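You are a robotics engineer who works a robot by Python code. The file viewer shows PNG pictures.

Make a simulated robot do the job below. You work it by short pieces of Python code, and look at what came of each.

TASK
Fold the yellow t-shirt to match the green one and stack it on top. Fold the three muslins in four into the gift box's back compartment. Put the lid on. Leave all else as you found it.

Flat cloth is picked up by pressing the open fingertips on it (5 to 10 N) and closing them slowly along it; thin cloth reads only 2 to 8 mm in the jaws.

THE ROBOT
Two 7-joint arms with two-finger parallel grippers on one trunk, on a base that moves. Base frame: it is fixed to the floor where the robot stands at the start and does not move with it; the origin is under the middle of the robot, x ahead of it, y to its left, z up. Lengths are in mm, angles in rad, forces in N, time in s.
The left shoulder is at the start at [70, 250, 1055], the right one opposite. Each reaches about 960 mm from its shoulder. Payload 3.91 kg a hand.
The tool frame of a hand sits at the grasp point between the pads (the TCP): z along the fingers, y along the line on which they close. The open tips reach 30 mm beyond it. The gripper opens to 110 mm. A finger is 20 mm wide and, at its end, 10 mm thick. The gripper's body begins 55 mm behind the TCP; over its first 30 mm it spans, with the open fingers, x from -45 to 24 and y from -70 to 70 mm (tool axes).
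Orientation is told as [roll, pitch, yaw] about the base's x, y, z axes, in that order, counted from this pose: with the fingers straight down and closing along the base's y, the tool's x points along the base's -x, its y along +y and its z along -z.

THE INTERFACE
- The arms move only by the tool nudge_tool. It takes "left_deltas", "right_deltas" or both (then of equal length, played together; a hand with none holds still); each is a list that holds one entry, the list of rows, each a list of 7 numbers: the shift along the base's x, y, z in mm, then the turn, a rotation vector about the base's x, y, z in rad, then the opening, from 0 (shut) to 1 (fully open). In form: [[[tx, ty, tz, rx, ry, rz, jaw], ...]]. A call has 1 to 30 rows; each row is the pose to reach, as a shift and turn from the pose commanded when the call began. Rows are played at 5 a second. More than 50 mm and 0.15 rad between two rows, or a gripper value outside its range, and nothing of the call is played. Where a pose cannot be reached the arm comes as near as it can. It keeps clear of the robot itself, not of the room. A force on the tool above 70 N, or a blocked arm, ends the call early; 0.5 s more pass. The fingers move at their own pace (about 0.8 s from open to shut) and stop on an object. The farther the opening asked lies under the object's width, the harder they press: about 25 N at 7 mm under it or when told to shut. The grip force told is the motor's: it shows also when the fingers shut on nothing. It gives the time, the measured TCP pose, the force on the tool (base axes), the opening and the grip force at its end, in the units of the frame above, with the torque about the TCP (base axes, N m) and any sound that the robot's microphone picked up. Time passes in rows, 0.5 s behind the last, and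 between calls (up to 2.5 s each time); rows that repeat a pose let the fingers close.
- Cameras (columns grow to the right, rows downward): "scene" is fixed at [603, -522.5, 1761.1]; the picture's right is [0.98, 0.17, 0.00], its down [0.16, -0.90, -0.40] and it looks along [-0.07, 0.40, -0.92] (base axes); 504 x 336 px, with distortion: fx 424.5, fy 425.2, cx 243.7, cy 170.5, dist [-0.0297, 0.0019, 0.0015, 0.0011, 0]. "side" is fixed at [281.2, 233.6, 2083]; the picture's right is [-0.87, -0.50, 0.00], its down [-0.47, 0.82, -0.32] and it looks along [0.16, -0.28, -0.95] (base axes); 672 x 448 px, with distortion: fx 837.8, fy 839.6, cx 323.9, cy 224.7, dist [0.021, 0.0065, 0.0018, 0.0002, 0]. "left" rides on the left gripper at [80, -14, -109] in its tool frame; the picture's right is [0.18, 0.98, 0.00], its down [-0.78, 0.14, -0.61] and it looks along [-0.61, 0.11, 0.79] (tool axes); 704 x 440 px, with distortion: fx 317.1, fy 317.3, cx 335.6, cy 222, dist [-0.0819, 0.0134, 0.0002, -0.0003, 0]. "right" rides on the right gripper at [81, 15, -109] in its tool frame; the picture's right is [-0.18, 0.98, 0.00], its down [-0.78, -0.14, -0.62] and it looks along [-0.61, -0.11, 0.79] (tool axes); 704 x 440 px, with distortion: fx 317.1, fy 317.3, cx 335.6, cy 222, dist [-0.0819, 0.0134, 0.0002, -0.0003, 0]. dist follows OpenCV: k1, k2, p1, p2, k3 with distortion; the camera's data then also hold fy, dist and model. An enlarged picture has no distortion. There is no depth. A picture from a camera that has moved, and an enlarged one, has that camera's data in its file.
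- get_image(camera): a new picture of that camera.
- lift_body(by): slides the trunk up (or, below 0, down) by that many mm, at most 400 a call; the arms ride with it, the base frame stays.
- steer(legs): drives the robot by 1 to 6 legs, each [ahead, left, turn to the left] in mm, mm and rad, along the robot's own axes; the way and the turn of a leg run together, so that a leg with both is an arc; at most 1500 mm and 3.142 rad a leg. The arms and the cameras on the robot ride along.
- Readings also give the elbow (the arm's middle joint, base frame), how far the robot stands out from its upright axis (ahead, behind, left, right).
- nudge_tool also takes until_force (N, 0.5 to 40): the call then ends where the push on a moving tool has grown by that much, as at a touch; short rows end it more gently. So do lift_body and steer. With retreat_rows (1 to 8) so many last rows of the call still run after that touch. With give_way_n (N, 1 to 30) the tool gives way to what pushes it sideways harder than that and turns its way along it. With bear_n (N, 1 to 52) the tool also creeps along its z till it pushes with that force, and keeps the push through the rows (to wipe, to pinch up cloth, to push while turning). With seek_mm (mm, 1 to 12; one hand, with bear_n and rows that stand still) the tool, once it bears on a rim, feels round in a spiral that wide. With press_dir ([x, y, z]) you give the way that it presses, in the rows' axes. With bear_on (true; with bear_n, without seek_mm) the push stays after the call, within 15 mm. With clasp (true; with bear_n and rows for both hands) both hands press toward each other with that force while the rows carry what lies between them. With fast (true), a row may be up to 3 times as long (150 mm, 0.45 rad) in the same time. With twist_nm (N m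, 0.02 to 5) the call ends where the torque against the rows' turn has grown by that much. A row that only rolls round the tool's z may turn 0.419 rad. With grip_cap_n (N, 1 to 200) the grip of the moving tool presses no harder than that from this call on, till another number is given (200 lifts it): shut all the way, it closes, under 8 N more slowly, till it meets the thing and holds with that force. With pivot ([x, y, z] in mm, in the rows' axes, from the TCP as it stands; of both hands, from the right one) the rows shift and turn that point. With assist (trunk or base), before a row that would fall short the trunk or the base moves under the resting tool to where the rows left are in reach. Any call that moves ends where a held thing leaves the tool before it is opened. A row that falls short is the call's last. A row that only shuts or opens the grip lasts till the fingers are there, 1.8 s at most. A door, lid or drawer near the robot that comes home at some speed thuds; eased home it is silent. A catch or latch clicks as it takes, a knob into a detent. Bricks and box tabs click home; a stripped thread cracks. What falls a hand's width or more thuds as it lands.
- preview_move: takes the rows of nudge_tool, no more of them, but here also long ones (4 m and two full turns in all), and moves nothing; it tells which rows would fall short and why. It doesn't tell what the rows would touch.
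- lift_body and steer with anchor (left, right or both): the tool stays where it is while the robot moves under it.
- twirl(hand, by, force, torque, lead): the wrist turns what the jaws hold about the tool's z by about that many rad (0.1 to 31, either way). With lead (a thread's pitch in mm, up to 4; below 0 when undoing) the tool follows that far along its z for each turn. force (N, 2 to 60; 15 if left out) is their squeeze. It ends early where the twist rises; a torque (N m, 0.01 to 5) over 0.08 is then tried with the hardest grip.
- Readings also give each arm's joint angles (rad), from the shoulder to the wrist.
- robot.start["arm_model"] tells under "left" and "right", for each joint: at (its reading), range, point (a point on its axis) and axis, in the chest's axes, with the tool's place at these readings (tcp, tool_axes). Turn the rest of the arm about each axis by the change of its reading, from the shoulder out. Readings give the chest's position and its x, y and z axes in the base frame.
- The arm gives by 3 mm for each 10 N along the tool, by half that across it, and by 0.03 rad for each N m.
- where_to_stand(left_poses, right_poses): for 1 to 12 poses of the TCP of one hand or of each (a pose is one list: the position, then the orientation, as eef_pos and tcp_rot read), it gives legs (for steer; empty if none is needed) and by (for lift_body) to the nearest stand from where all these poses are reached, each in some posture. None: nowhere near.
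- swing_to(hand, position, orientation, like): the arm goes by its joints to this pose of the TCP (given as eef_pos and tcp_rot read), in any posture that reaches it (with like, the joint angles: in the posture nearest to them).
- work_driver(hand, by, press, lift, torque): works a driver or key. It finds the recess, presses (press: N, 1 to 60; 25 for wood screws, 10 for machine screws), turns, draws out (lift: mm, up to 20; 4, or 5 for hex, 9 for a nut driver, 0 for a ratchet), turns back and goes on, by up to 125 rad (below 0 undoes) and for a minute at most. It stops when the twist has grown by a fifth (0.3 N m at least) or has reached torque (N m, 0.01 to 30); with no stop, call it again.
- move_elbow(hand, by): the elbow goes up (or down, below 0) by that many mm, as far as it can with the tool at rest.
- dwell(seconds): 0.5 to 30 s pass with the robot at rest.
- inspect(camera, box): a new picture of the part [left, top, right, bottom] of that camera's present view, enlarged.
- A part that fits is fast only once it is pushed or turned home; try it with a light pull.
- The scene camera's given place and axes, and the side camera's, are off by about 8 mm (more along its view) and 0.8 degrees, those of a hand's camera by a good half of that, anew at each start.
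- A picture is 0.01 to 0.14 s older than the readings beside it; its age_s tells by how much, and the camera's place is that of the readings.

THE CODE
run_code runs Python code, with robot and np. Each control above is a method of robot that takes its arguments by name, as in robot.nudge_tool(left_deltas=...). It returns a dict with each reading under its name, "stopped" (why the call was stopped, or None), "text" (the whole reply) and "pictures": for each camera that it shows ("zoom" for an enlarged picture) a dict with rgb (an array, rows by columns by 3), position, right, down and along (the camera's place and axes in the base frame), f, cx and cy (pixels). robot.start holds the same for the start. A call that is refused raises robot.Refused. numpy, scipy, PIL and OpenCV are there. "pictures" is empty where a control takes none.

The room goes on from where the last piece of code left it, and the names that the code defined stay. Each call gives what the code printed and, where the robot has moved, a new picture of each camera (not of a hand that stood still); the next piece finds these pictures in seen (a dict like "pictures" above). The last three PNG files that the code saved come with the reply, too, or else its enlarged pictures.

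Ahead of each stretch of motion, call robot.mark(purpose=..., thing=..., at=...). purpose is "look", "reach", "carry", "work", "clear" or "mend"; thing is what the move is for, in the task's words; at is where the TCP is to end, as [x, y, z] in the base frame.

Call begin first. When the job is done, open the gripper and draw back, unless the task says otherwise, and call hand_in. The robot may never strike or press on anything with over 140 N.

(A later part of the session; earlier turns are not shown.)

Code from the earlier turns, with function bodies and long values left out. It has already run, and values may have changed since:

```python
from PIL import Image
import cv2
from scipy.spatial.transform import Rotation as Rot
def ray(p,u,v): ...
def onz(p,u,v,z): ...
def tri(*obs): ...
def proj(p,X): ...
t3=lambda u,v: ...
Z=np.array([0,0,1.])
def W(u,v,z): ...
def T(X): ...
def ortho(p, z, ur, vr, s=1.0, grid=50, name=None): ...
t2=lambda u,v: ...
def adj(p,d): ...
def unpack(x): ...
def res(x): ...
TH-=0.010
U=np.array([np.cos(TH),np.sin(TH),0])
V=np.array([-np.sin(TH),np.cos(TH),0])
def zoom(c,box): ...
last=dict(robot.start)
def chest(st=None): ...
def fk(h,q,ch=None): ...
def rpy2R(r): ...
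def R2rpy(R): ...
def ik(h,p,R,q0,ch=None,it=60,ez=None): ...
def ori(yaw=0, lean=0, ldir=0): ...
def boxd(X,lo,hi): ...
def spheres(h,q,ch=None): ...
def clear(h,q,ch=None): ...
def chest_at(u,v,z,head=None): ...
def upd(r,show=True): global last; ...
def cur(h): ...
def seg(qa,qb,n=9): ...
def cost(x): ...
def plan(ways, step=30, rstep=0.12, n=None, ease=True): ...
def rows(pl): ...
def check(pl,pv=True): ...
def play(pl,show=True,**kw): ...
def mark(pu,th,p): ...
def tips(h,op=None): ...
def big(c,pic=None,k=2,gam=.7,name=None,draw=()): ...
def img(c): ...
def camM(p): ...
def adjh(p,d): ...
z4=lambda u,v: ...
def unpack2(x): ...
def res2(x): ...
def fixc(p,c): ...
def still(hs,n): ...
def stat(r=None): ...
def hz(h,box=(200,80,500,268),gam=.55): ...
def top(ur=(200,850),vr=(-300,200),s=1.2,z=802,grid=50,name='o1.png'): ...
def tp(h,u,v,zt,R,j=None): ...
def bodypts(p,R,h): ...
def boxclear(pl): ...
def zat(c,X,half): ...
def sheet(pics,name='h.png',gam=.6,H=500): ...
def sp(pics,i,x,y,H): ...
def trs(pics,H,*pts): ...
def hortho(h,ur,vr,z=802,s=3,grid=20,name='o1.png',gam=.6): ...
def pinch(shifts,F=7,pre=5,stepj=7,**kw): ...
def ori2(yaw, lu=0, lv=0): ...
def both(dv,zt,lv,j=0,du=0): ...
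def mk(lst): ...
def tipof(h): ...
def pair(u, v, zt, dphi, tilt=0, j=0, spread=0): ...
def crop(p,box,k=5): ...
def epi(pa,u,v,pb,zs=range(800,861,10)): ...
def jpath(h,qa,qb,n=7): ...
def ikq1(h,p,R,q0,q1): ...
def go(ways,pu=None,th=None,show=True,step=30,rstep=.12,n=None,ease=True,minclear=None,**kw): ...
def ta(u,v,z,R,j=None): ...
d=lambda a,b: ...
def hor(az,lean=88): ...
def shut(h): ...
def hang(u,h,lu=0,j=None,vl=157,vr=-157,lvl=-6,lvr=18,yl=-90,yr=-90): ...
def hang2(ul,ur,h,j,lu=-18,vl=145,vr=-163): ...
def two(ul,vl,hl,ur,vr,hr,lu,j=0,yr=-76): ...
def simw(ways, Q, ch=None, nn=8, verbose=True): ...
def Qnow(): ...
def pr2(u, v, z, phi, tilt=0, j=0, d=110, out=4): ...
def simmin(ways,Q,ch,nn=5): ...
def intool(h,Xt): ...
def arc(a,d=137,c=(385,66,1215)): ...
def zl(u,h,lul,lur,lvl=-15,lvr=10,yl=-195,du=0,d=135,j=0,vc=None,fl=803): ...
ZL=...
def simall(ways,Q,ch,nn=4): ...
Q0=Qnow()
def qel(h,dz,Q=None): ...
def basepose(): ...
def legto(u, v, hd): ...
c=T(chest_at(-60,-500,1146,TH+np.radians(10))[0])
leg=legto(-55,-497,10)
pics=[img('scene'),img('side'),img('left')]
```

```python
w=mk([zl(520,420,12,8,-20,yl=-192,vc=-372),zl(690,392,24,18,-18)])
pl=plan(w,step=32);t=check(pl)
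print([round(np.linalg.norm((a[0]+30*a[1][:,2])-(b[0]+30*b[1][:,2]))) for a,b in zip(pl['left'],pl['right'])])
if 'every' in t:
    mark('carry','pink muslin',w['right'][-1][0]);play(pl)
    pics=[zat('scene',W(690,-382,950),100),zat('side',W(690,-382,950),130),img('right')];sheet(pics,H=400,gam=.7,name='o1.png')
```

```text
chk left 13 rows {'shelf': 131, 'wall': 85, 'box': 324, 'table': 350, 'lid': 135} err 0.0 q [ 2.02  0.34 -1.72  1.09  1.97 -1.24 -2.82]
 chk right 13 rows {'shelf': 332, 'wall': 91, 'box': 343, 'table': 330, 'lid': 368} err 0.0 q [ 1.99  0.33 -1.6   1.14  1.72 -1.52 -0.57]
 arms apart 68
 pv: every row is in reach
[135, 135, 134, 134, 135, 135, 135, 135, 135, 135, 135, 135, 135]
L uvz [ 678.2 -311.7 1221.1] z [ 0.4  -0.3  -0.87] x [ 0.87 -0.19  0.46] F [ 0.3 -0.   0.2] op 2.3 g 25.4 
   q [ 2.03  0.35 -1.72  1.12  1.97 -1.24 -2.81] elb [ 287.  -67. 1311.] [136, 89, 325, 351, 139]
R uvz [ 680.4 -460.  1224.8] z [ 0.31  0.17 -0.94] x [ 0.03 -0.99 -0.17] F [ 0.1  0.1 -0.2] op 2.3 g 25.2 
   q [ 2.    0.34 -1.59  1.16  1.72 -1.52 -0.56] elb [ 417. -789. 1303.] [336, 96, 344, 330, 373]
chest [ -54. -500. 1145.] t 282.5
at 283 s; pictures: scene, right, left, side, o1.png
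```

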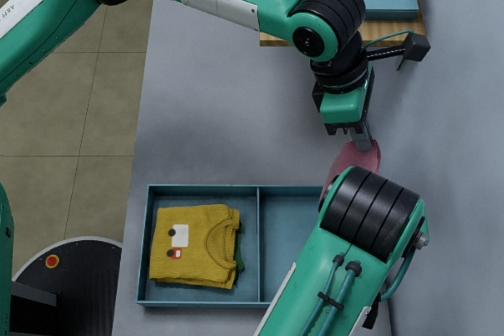

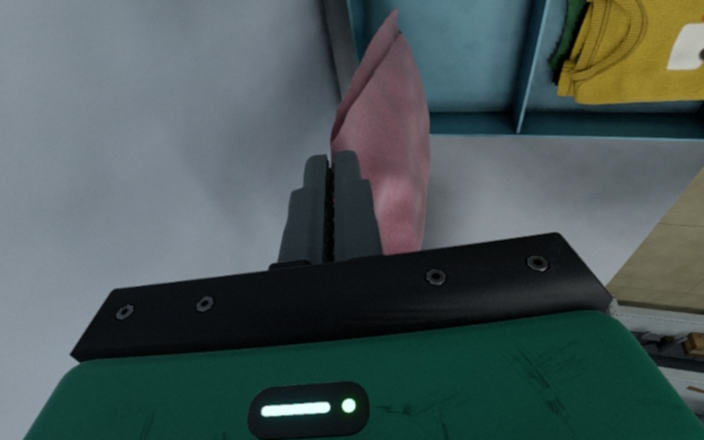

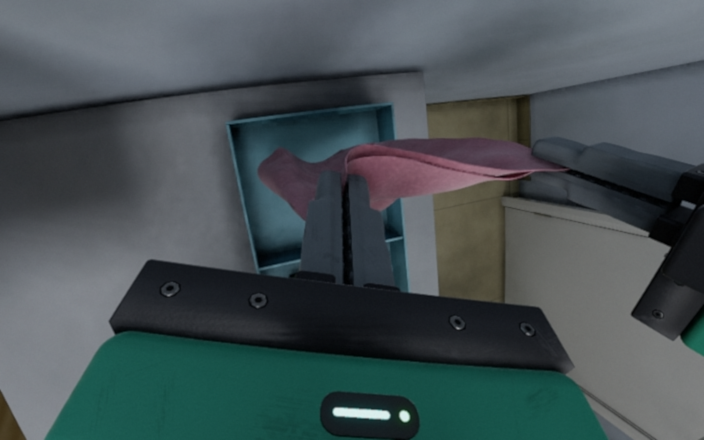

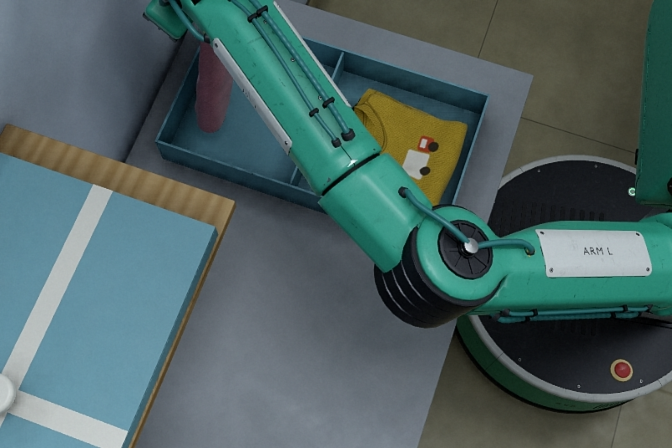

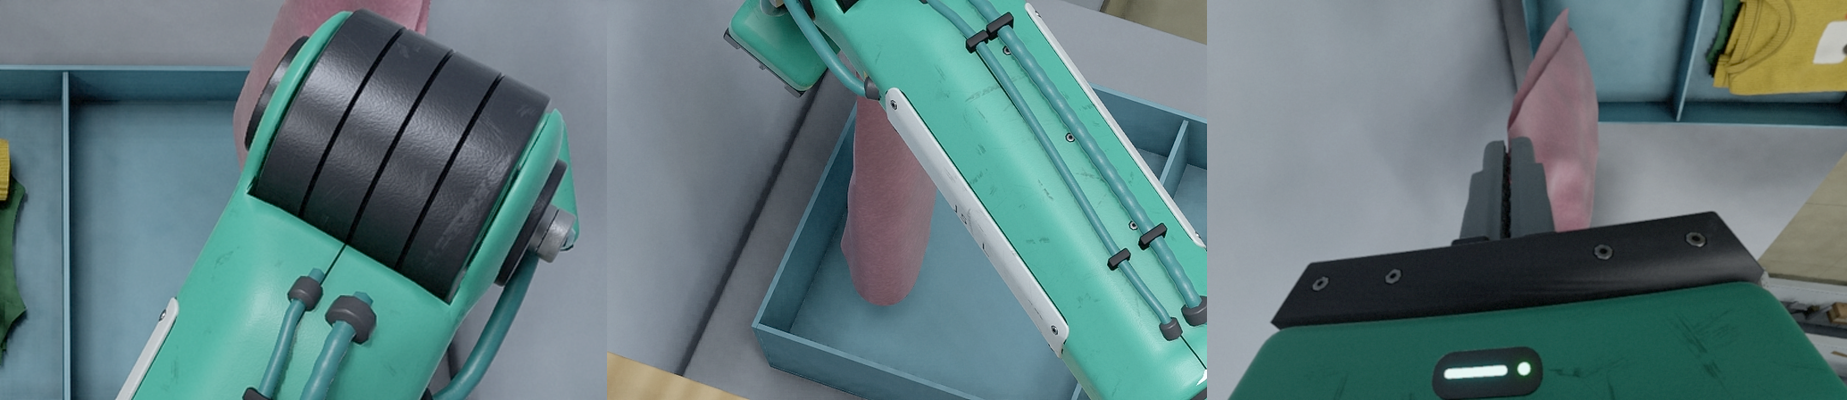

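```python
def rimpoly(n=12):
    c=[(286,-512),(764,-512),(764,-252),(286,-252),(286,-512)]
    P=[W(a[0]+(b[0]-a[0])*s,a[1]+(b[1]-a[1])*s,868) for a,b in zip(c[:-1],c[1:]) for s in np.linspace(0,1,n,endpoint=False)]
    return np.array(P)
A_=hortho('left',(480,800),(-560,-220),868,2.2,20,name=None);B_=hortho('right',(480,800),(-560,-220),868,2.2,20,name=None)
Image.fromarray(np.hstack([A_,B_])).save('o1.png')
pics=[zoom('left',[230,110,390,210]),zat('side',W(700,-320,900),50),zoom('right',[320,0,460,88])];sheet(pics,H=400,gam=.6,name='o2.png')
```

```text
at 284 s; pictures: o1.png, o2.png
```

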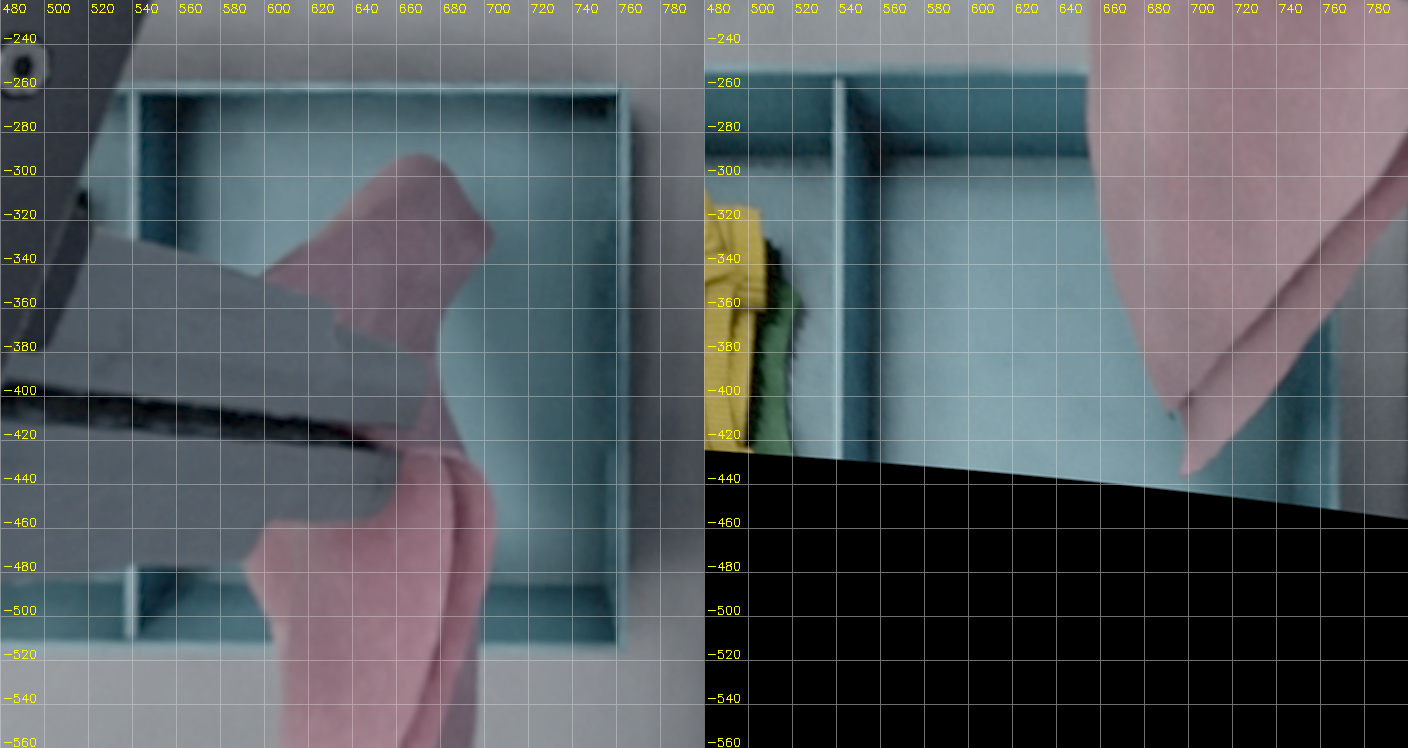

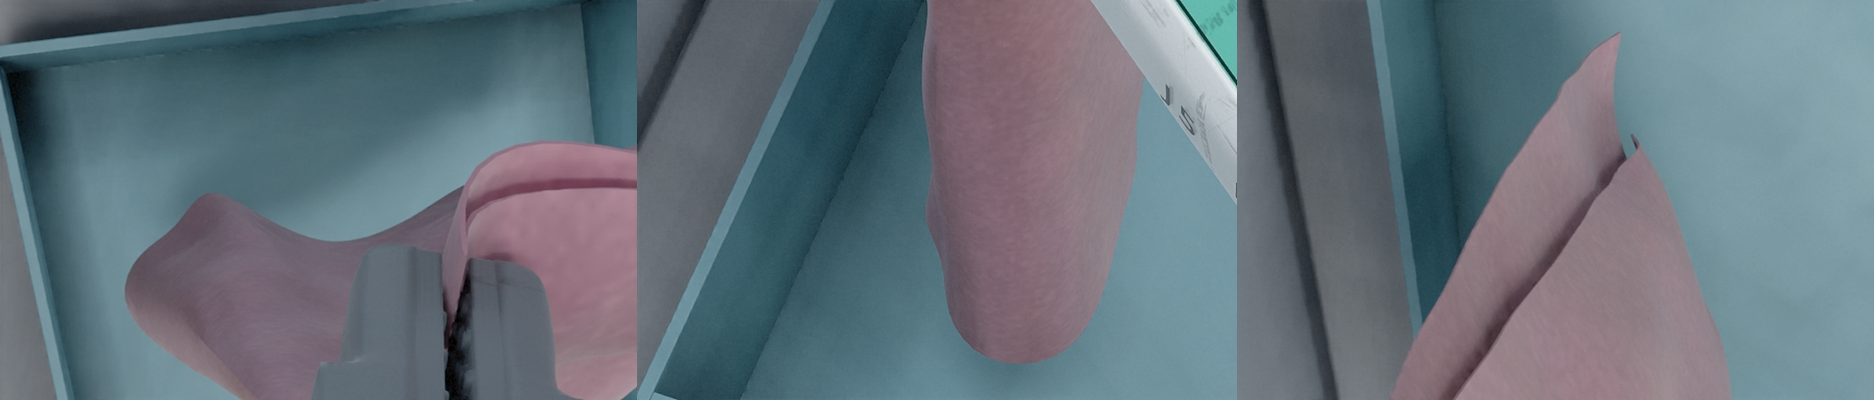

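```python
def zl2(u,h,lul,lur,lvl=-15,lvr=10,yl=-195,du=0,dzl=-8,d=135,j=0,vc=-390,fl=803):
    return (ta(u+du,vc-3+d/2,fl+h+dzl,ori2(yl,lul,lvl),j),ta(u,vc-3-d/2,fl+h+1.5,ori2(90,lur,lvr),j))
w=mk([zl2(718,360,24,18),zl2(722,330,24,18),zl2(714,300,24,18),zl2(681,268,22,15),zl2(621,210,18,10),zl2(564,146,12,5)])
pl=plan(w,step=22);t=check(pl)
if 'every' in t:
    mark('work','pink muslin',w['right'][-1][0]);play(pl)
    pics=[zat('scene',W(650,-382,830),70),zat('side',W(650,-382,830),110),img('left')];sheet(pics,H=400,gam=.7,name='o1.png')
    A_=hortho('left',(520,780),(-520,-240),806,2.4,20,name=None);B_=hortho('right',(520,780),(-520,-240),806,2.4,20,name=None)
    Image.fromarray(np.hstack([A_,B_])).save('o2.png')
```

```text
chk left 17 rows {'shelf': 60, 'wall': 54, 'box': 131, 'table': 202, 'lid': 86} err 0.0 q [ 1.84  0.53 -1.94  1.66  1.79 -1.   -2.51]
 chk right 17 rows {'shelf': 324, 'wall': 60, 'box': 156, 'table': 227, 'lid': 371} err 0.0 q [ 1.71  0.51 -1.71  1.68  1.64 -1.3  -0.24]
 arms apart 62
 pv: every row is in reach
L uvz [ 557.2 -317.8  969.8] z [ 0.21 -0.25 -0.94] x [ 0.94 -0.22  0.27] F [ 0.4 -0.1  0.1] op 2.3 g 24.3 
   q [ 1.85  0.53 -1.93  1.68  1.77 -1.   -2.49] elb [ 273.    1. 1234.] [69, 182, 135, 205, 103]
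R uvz [ 561.6 -465.6  979.8] z [ 0.09  0.18 -0.98] x [ 0.01 -0.98 -0.18] F [-0.2  0.1 -0.1] op 2.3 g 24.9 
   q [ 1.72  0.52 -1.7   1.69  1.64 -1.3  -0.23] elb [ 433. -854. 1193.] [338, 197, 159, 230, 389]
chest [ -54. -500. 1144.] t 288.5
at 289 s; pictures: scene, right, left, side, o1.png, o2.png
```

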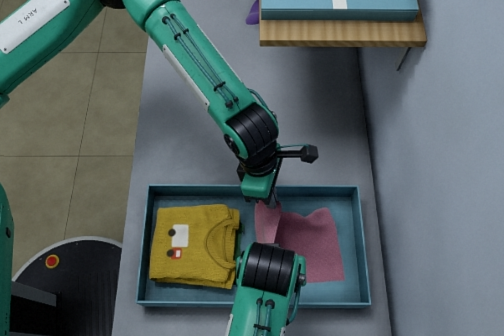

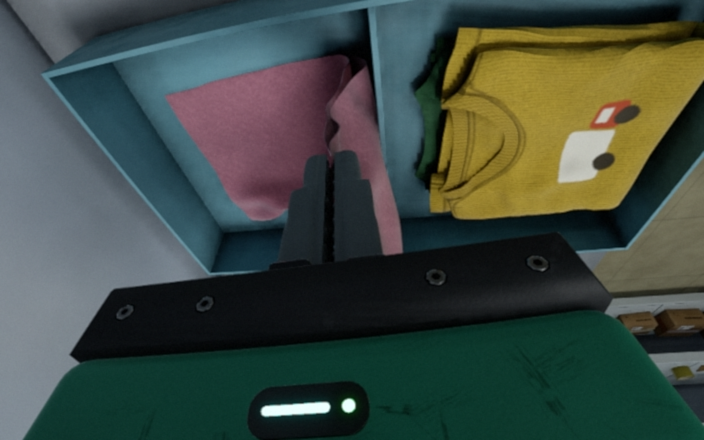

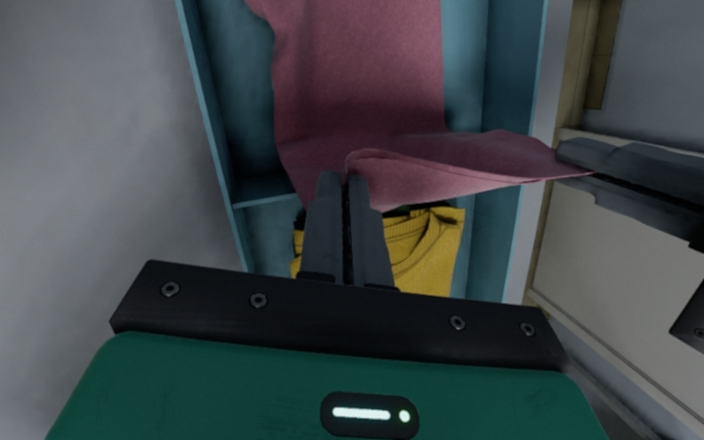

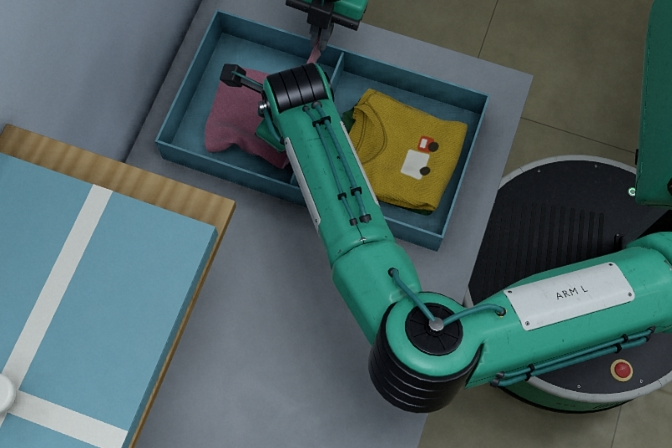

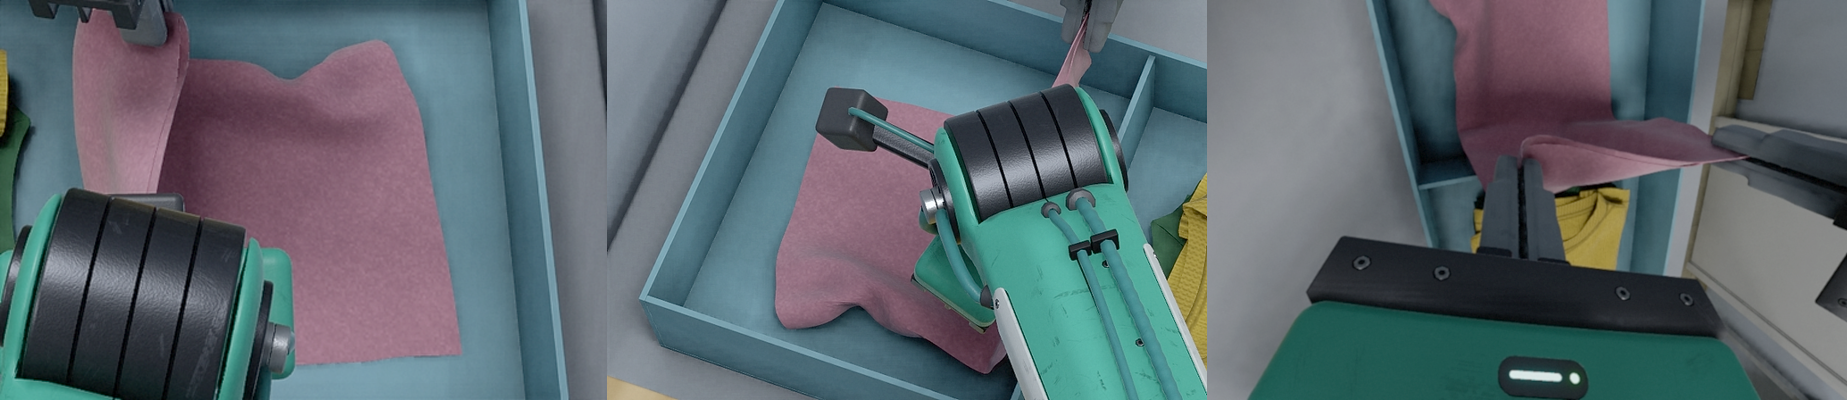

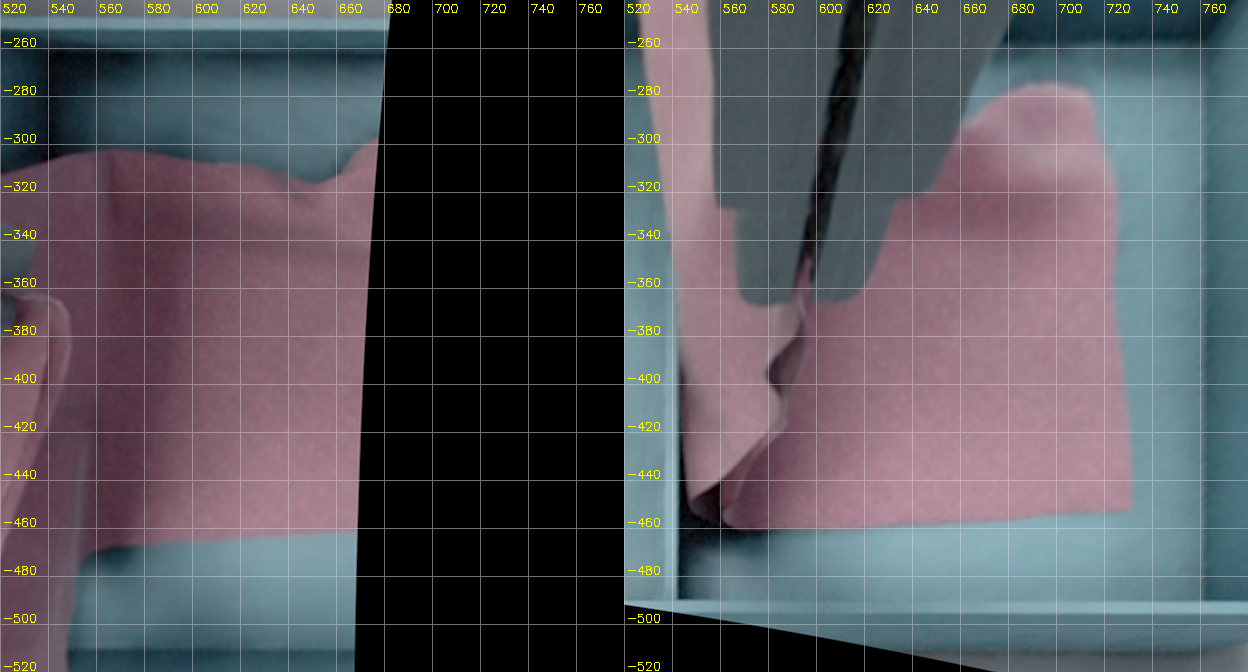

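```python
w=mk([zl2(598,128,12,3,-13,du=4,dzl=-6,vc=-386),zl2(645,95,13,0,-11,du=8,dzl=-4,vc=-382,yl=-190),zl2(680,55,14,0,-10,8,du=11,dzl=-2,vc=-379,yl=-186),zl2(697,17,14,0,-10,6,du=13,dzl=4,vc=-378,yl=-184)])
pl=plan(w,step=20);t=check(pl);boxclear(pl)
def lookbox(z=812):
    pics=[zat('scene',W(650,-382,830),70),zat('side',W(650,-382,830),110)];sheet(pics,H=450,gam=.7,name='o1.png')
    A_=hortho('left',(520,780),(-520,-240),z,2.4,20,name=None);B_=hortho('right',(520,780),(-520,-240),z,2.4,20,name=None)
    Image.fromarray(np.hstack([A_,B_])).save('o2.png')
if 'every' in t:
    mark('work','pink muslin',w['right'][-1][0]);play(pl);lookbox()
```

```text
chk left 11 rows {'shelf': 37, 'wall': 36, 'box': 19, 'table': 88, 'lid': 76} err 0.0 q [ 1.58  0.22 -1.94  0.98  1.81 -0.97 -2.67]
 chk right 11 rows {'shelf': 330, 'wall': 50, 'box': 34, 'table': 105, 'lid': 382} err 0.0 q [ 1.5   0.24 -1.74  0.95  1.69 -1.29 -0.7 ]
 arms apart 47
 pv: every row is in reach
 body left box 18.5 table 82.7
 body right box 35.5 table 103.5
L uvz [ 702.8 -308.5  853.4] z [ 0.24 -0.17 -0.96] x [ 0.97 -0.05  0.25] F [ 0.  -0.4 -0.1] op 2.3 g 24.7 
   q [ 1.58  0.23 -1.93  1.    1.8  -0.98 -2.66] elb [ 343. -102. 1142.] [50, 38, 22, 92, 91]
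R uvz [ 696.2 -451.7  850.9] z [ 0.    0.11 -0.99] x [-0.   -0.99 -0.11] F [-0.2  0.1 -0.3] op 2.3 g 24.8 
   q [ 1.5   0.25 -1.75  0.99  1.68 -1.28 -0.67] elb [ 452. -748. 1115.] [332, 54, 36, 107, 384]
chest [ -53. -500. 1144.] t 291.2
at 291 s; pictures: scene, right, left, side, o1.png, o2.png
```

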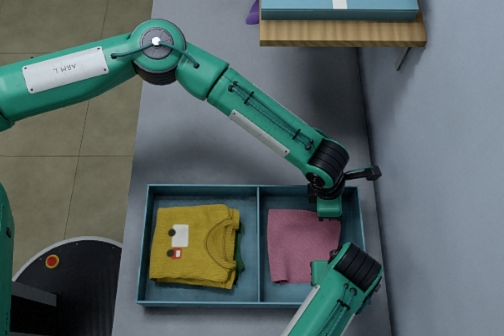

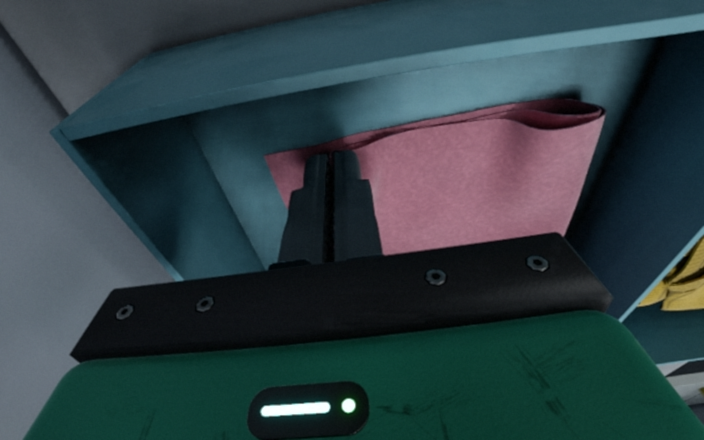

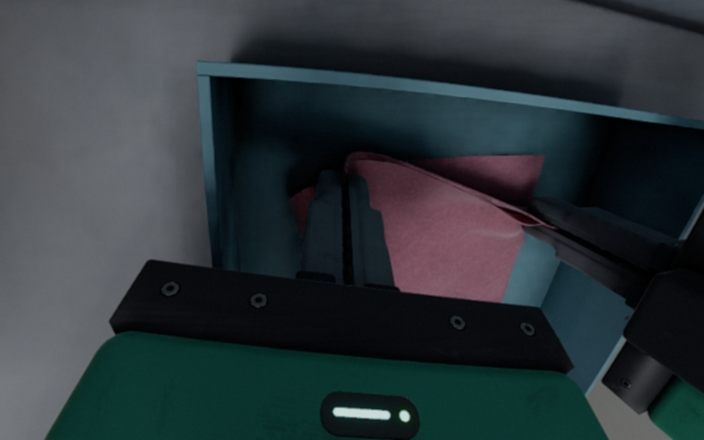

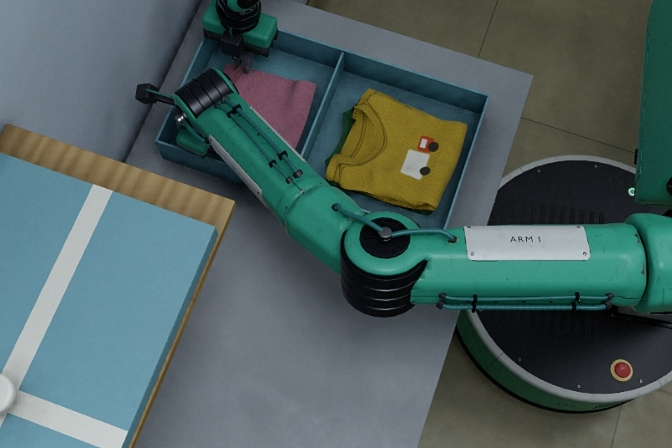

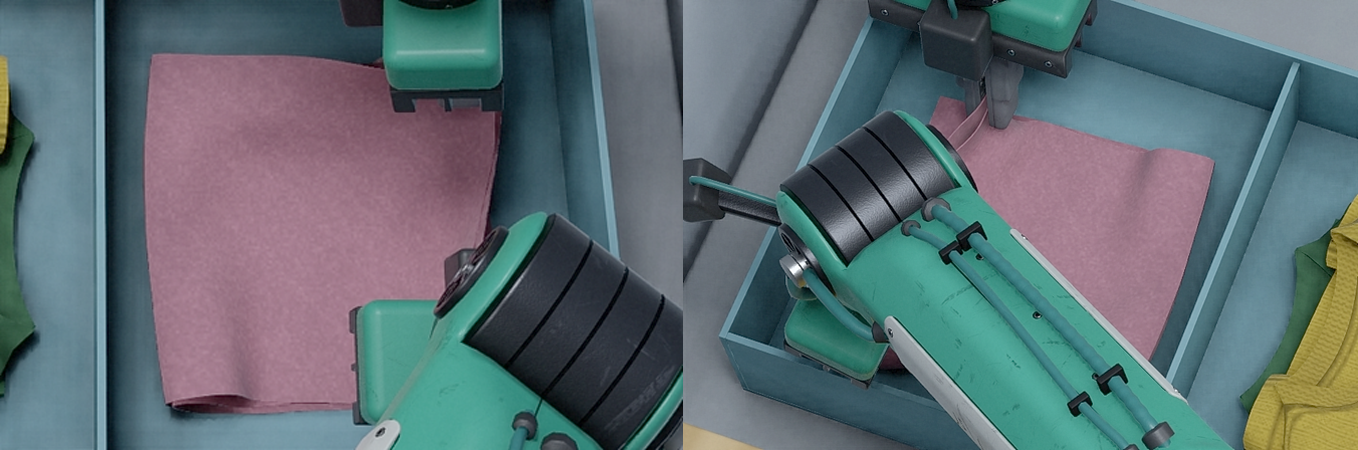

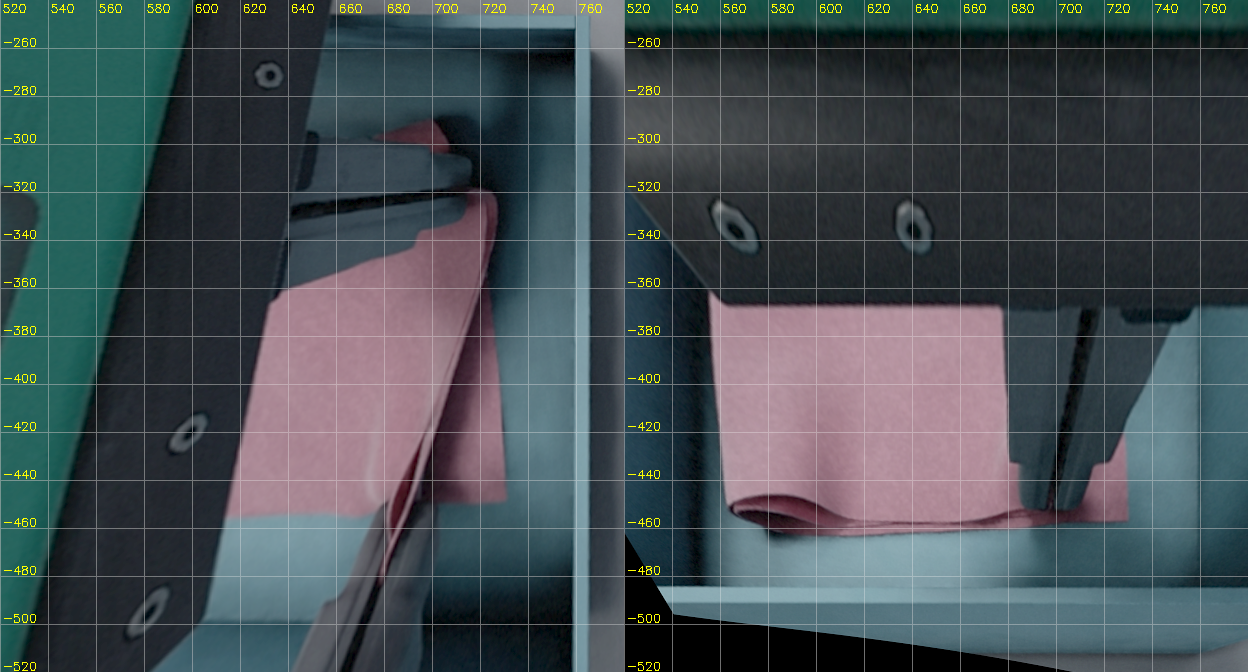

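```python
pR,RR=cur('right');pL,RL=cur('left')
pl={'left':[(pL,RL,16),(pL,RL,30),(pL+V*3,RL,36),(pL+V*5+Z*6,RL,36),(pL+V*6+Z*25,RL,36),(pL+V*6+Z*55-U*4,RL,36),(pL+V*6+Z*85-U*16,RL,36),(pL+V*6+Z*100-U*30,RL,36)],
    'right':[(pR,RR,16),(pR,RR,30),(pR+U*4,RR,40),(pR+U*8+Z*6,RR,42),(pR+U*10+Z*25,RR,42),(pR+U*8+Z*55,RR,42),(pR-U*4+Z*85,RR,42),(pR-U*18+Z*100,RR,42)]}
t=check(pl)
if 'every' in t:
    mark('clear','pink muslin',pl['right'][-1][0]);play(pl);lookbox()
```

```text
chk left 8 rows {'shelf': 29, 'wall': 35, 'box': 20, 'table': 89, 'lid': 68} err 0.0 q [ 1.74  0.33 -1.91  1.2   1.82 -1.08 -2.57]
 chk right 8 rows {'shelf': 315, 'wall': 42, 'box': 33, 'table': 104, 'lid': 364} err 0.0 q [ 1.63  0.3  -1.7   1.11  1.73 -1.4  -0.6 ]
 arms apart 47
 pv: every row is in reach
L uvz [ 673.7 -301.7  952.9] z [ 0.24 -0.17 -0.96] x [ 0.97 -0.05  0.25] F [0.5 0.2 0.1] op 36.1 g 0.0 
   q [ 1.75  0.34 -1.92  1.21  1.82 -1.06 -2.57] elb [ 322.  -66. 1208.] [31, 68, 122, 192, 69]
R uvz [ 679.1 -451.9  951.6] z [ 0.    0.11 -0.99] x [-0.   -0.99 -0.11] F [-0.2  0.2  0.1] op 43.3 g 0.1 
   q [ 1.64  0.3  -1.71  1.12  1.74 -1.4  -0.6 ] elb [ 452. -769. 1170.] [316, 71, 138, 209, 364]
chest [ -53. -500. 1146.] t 298.3
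at 298 s; pictures: scene, right, left, side, o1.png, o2.png
```

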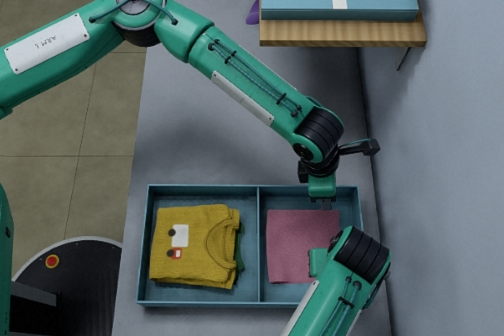

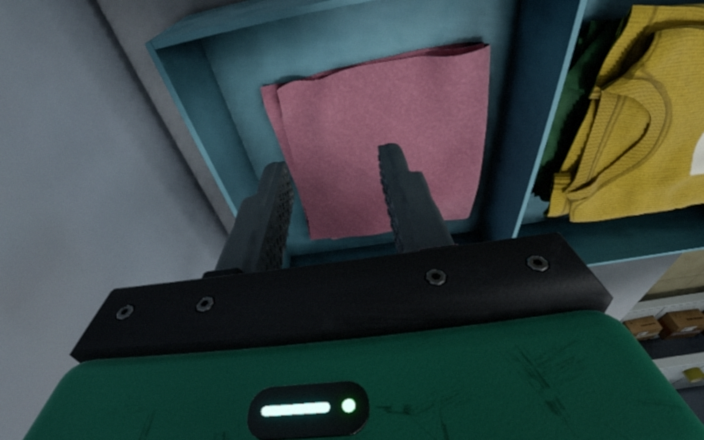

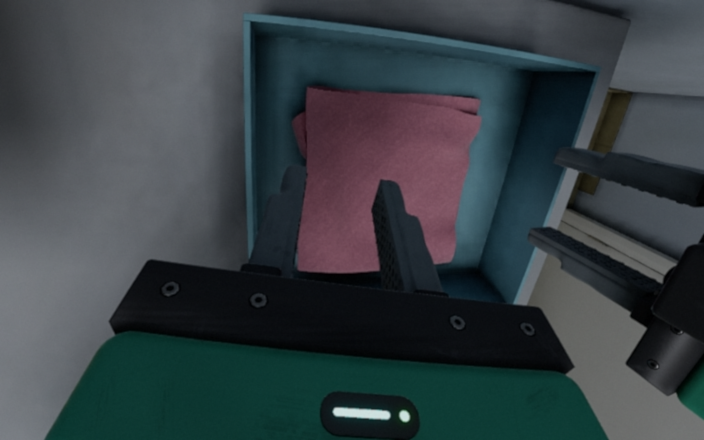

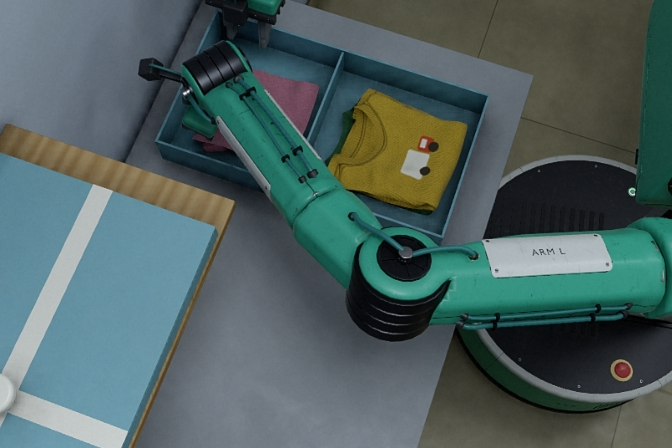

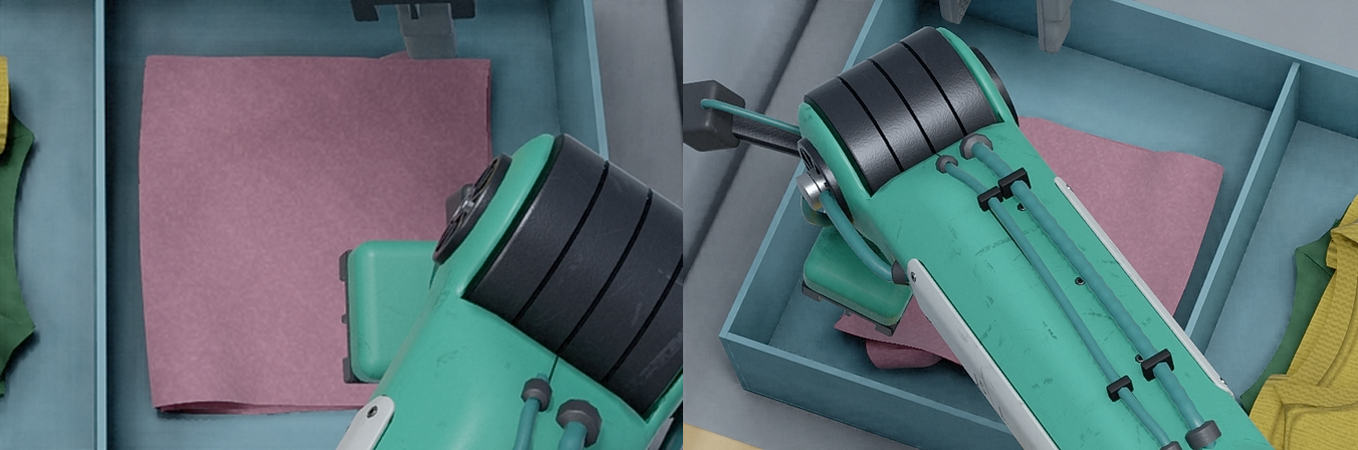

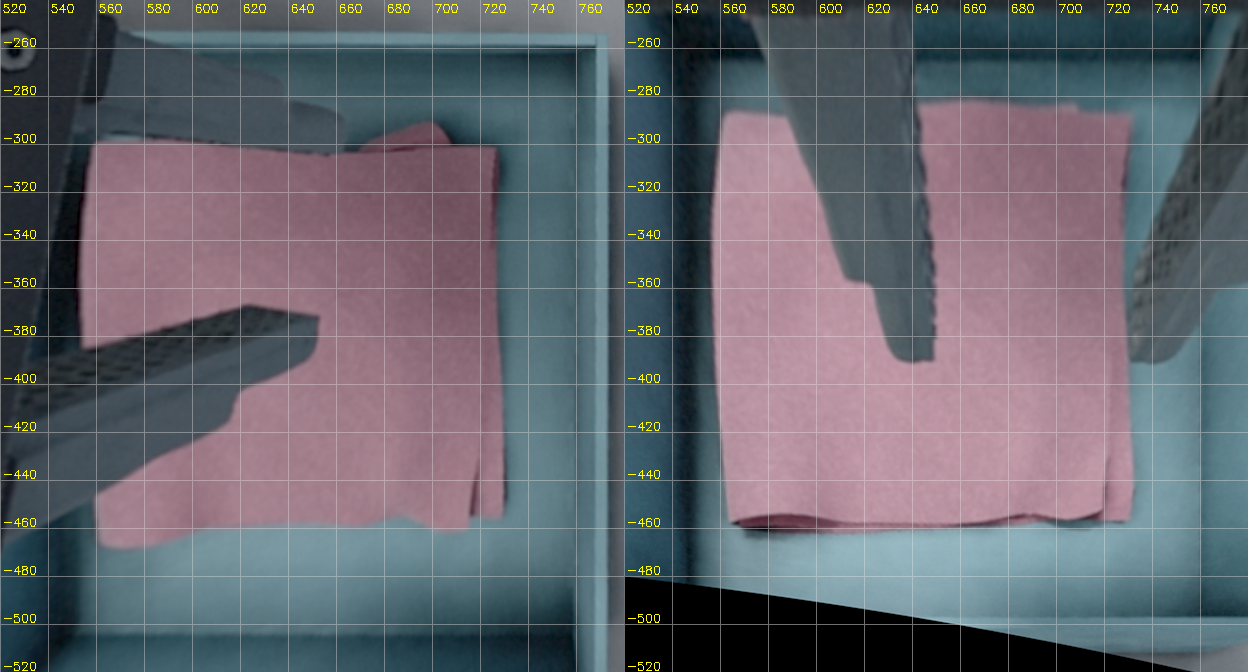

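```python
def tostand(way,u,v,hd):
    # pose wanted at the stand (u,v,hd) expressed at the present stand
    c,h0=basepose();Rz=Rot.from_euler('z',h0-hd,degrees=True).as_matrix();p,R,j=way
    return (W(c[0],c[1],0)+Rz@(p-W(u,v,0)),Rz@R,j)
ST=(-55,-110,0)
Lw=tostand(ta(400,215,960,ori(-55,25,5),44),*ST);Rw=tostand(ta(385,-70,1000,ori(60,42,60),44),*ST)
print(T(Lw[0]),T(Rw[0]))
w={'left':[ta(560,-290,955,ori2(-165,14,-5),40),ta(420,-200,965,ori2(-105,20,3),44),Lw],'right':[ta(580,-445,960,ori(85,10,70),44),ta(470,-410,990,ori(77,28,70),44),Rw]}
pl=plan(w,step=40,rstep=.135);t=check(pl);boxclear(pl)
```

```text
[ 327.65 -105.3   987.19] [ 366.76 -404.28 1022.29]
 chk left 21 rows {'shelf': 33, 'wall': 84, 'box': 125, 'table': 194, 'lid': 71} err 0.0 q [ 2.24  1.29 -2.25  2.44  1.24 -1.27  0.22]
 chk right 21 rows {'shelf': 316, 'wall': 84, 'box': 140, 'table': 211, 'lid': 365} err 0.0 q [ 1.66  0.59 -1.6   2.33  1.1  -0.99  0.86]
 arms apart 53
 pv: every row is in reach
 body left box 124.8 table 188.9
 body right box 141.1 table 209.1
at 298 s; pictures: scene, side
```

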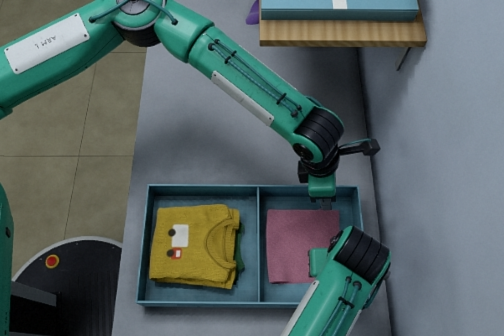

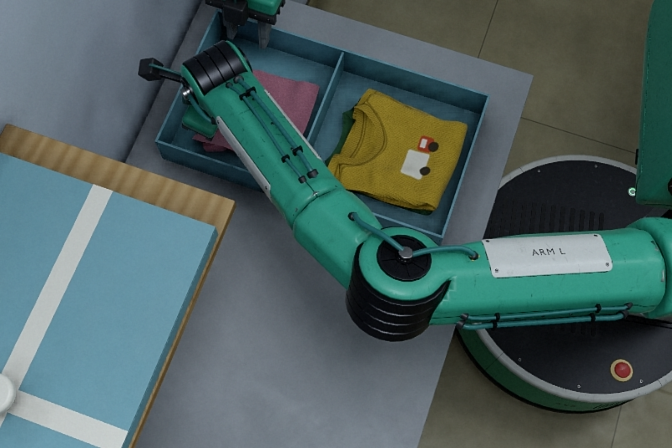

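```python
Lw=tostand(ta(425,215,955,ori(-55,22,10),44),*ST)
w={'left':[ta(560,-290,955,ori2(-165,14,-5),40),ta(430,-195,960,ori2(-105,20,3),44),Lw],'right':[ta(580,-445,960,ori(85,10,70),44),ta(470,-410,990,ori(77,28,70),44),Rw]}
r=go(w,'clear','pink muslin',step=40,rstep=.135,show=False)
if r and not r['stopped']:
    mark('reach','purple muslin',W(415,215,983))
    r=upd(robot.steer(legs=[legto(*ST)]));print(basepose())
```

```text
chk left 21 rows {'shelf': 33, 'wall': 84, 'box': 125, 'table': 195, 'lid': 71} err 0.0 q [ 2.21  1.2  -2.24  2.34  1.3  -1.26  0.19]
 chk right 21 rows {'shelf': 316, 'wall': 84, 'box': 140, 'table': 211, 'lid': 365} err 0.0 q [ 1.66  0.59 -1.6   2.33  1.1  -0.99  0.86]
 arms apart 52
 pv: every row is in reach
L uvz [413.8 214.9 982.3] z [ 0.37  0.07 -0.93] x [-0.55  0.82 -0.16] F [0.  0.  0.6] op 45.2 g 0.1 
   q [ 2.15  1.22 -2.17  2.34  1.3  -1.29  0.19] elb [ 143.  509. 1219.] [102, 362, 423, 213, 121]
R uvz [ 376.5  -85.8 1022. ] z [ 0.33  0.57 -0.75] x [-0.37 -0.65 -0.66] F [-0.7  0.3 -0.2] op 43.3 g 0.0 
   q [ 1.68  0.58 -1.61  2.33  1.11 -1.    0.87] elb [ 355. -565. 1180.] [120, 395, 164, 228, 150]
chest [ -56. -110. 1144.] t 306.3
(array([ -56.07, -109.82, 1144.1 ]), np.float64(0.21251415678024838))
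at 306 s; pictures: scene, right, left, side
```

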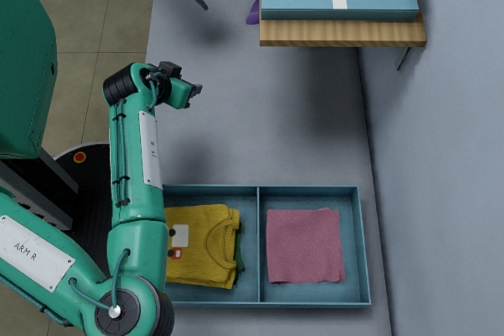

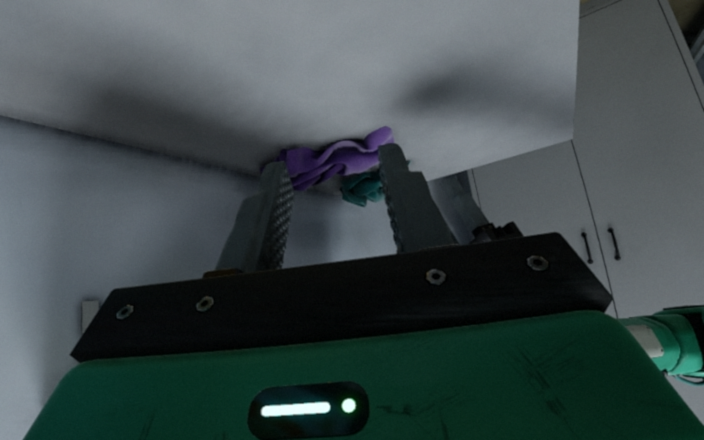

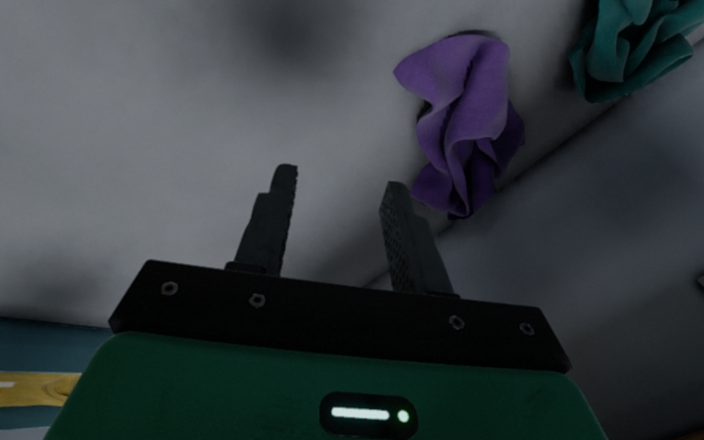

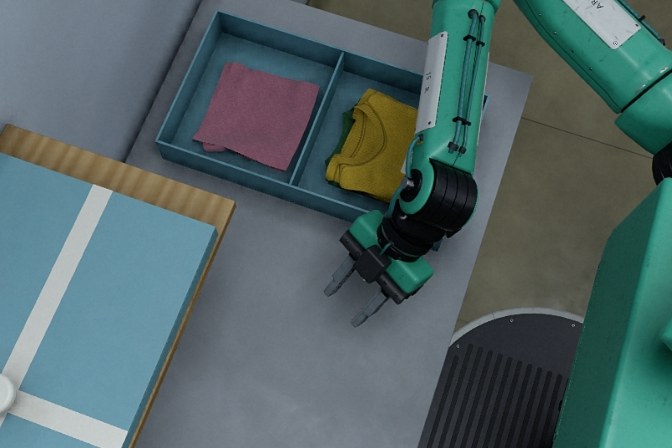

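```python
PL=[zoom('left',[375,20,555,132]),zoom('left',[375,115,555,227]),zoom('right',[275,115,400,193])]
def stack(pics,name,gam=.5,Wd=1100):
    Image.fromarray(np.vstack([cv2.resize((255*(p['rgb']/255.)**gam).astype('uint8'),(Wd,int(p['rgb'].shape[0]*Wd/p['rgb'].shape[1])),interpolation=cv2.INTER_CUBIC) for p in pics])).save(name)
stack(PL[:2],'o1.png',Wd=900);stack(PL[2:],'o2.png',Wd=1200)
```

```text
at 306 s; pictures: o1.png, o2.png
```

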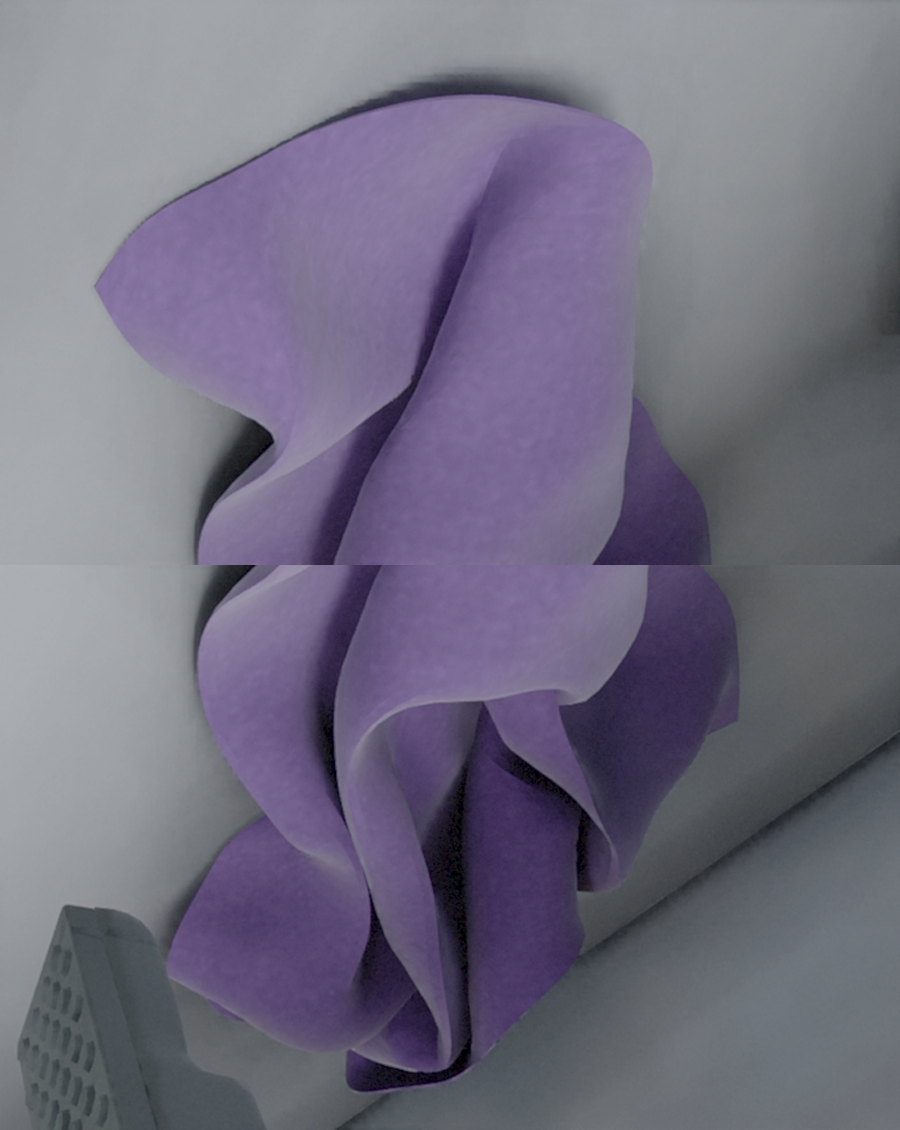

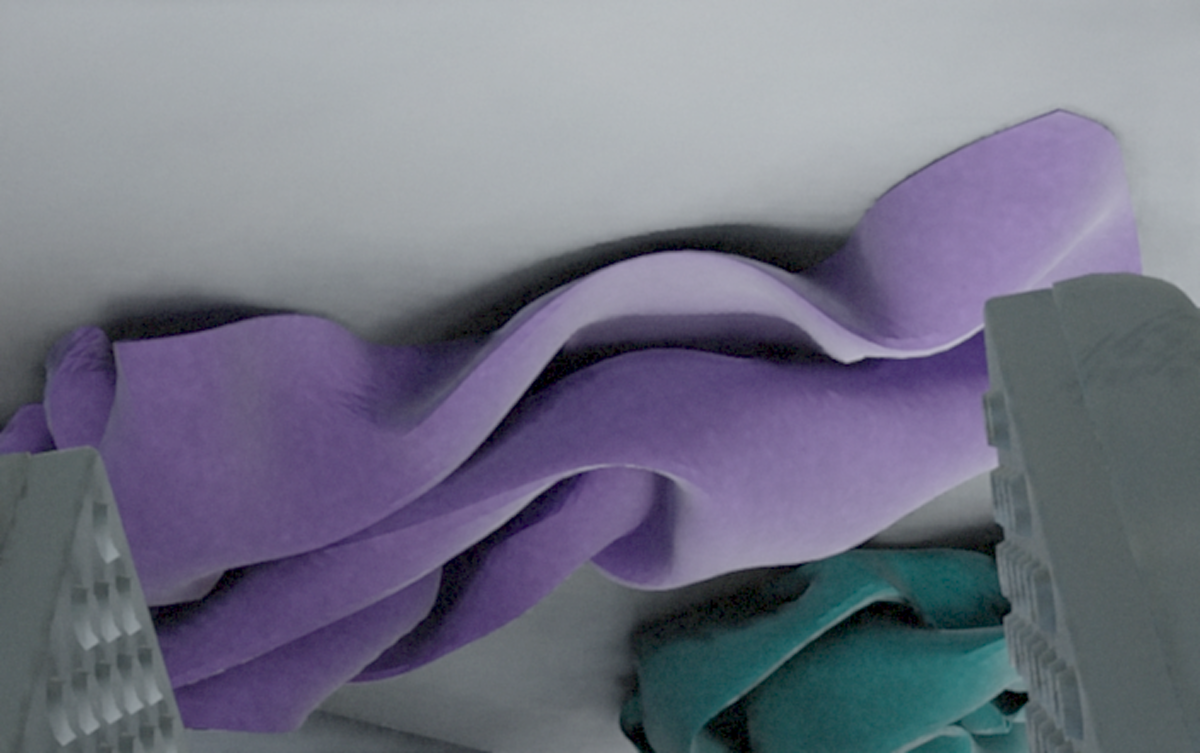

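```python
def pp(p,x,y,Wd,y0=0):
    k=p['rgb'].shape[1]/Wd;return (p,(x+.5)*k-.5,(y-y0+.5)*k-.5)
def t2(*a):
    X,e=tri(*a);return T(X).round(1),e
print('tip',t2(pp(PL[0],95,287,900),pp(PL[2],1058,110,1200)))
print('kink',t2(pp(PL[0],411,378,900),pp(PL[2],850,361,1200)))
print('left end',t2(pp(PL[1],167,973,900,565),pp(PL[2],114,343,1200)))
hortho('left',(460,820),(170,460),810,3,20,name='o1.png',gam=.5);
stack([zoom('left',[385,22,515,103])],'o2.png',Wd=1100,gam=.55)
stack([zoom('left',[470,95,550,145])],'o3.png',Wd=900,gam=.4)
```

```text
tip (array([510. , 278. , 802.6]), [0.1, 0.1])
kink (array([580.1, 316.9, 814.7]), [0.1, 0.1])
left end (array([667.8, 197.6, 812.5]), [0.1, 0.1])
at 306 s; pictures: o1.png, o2.png, o3.png
```

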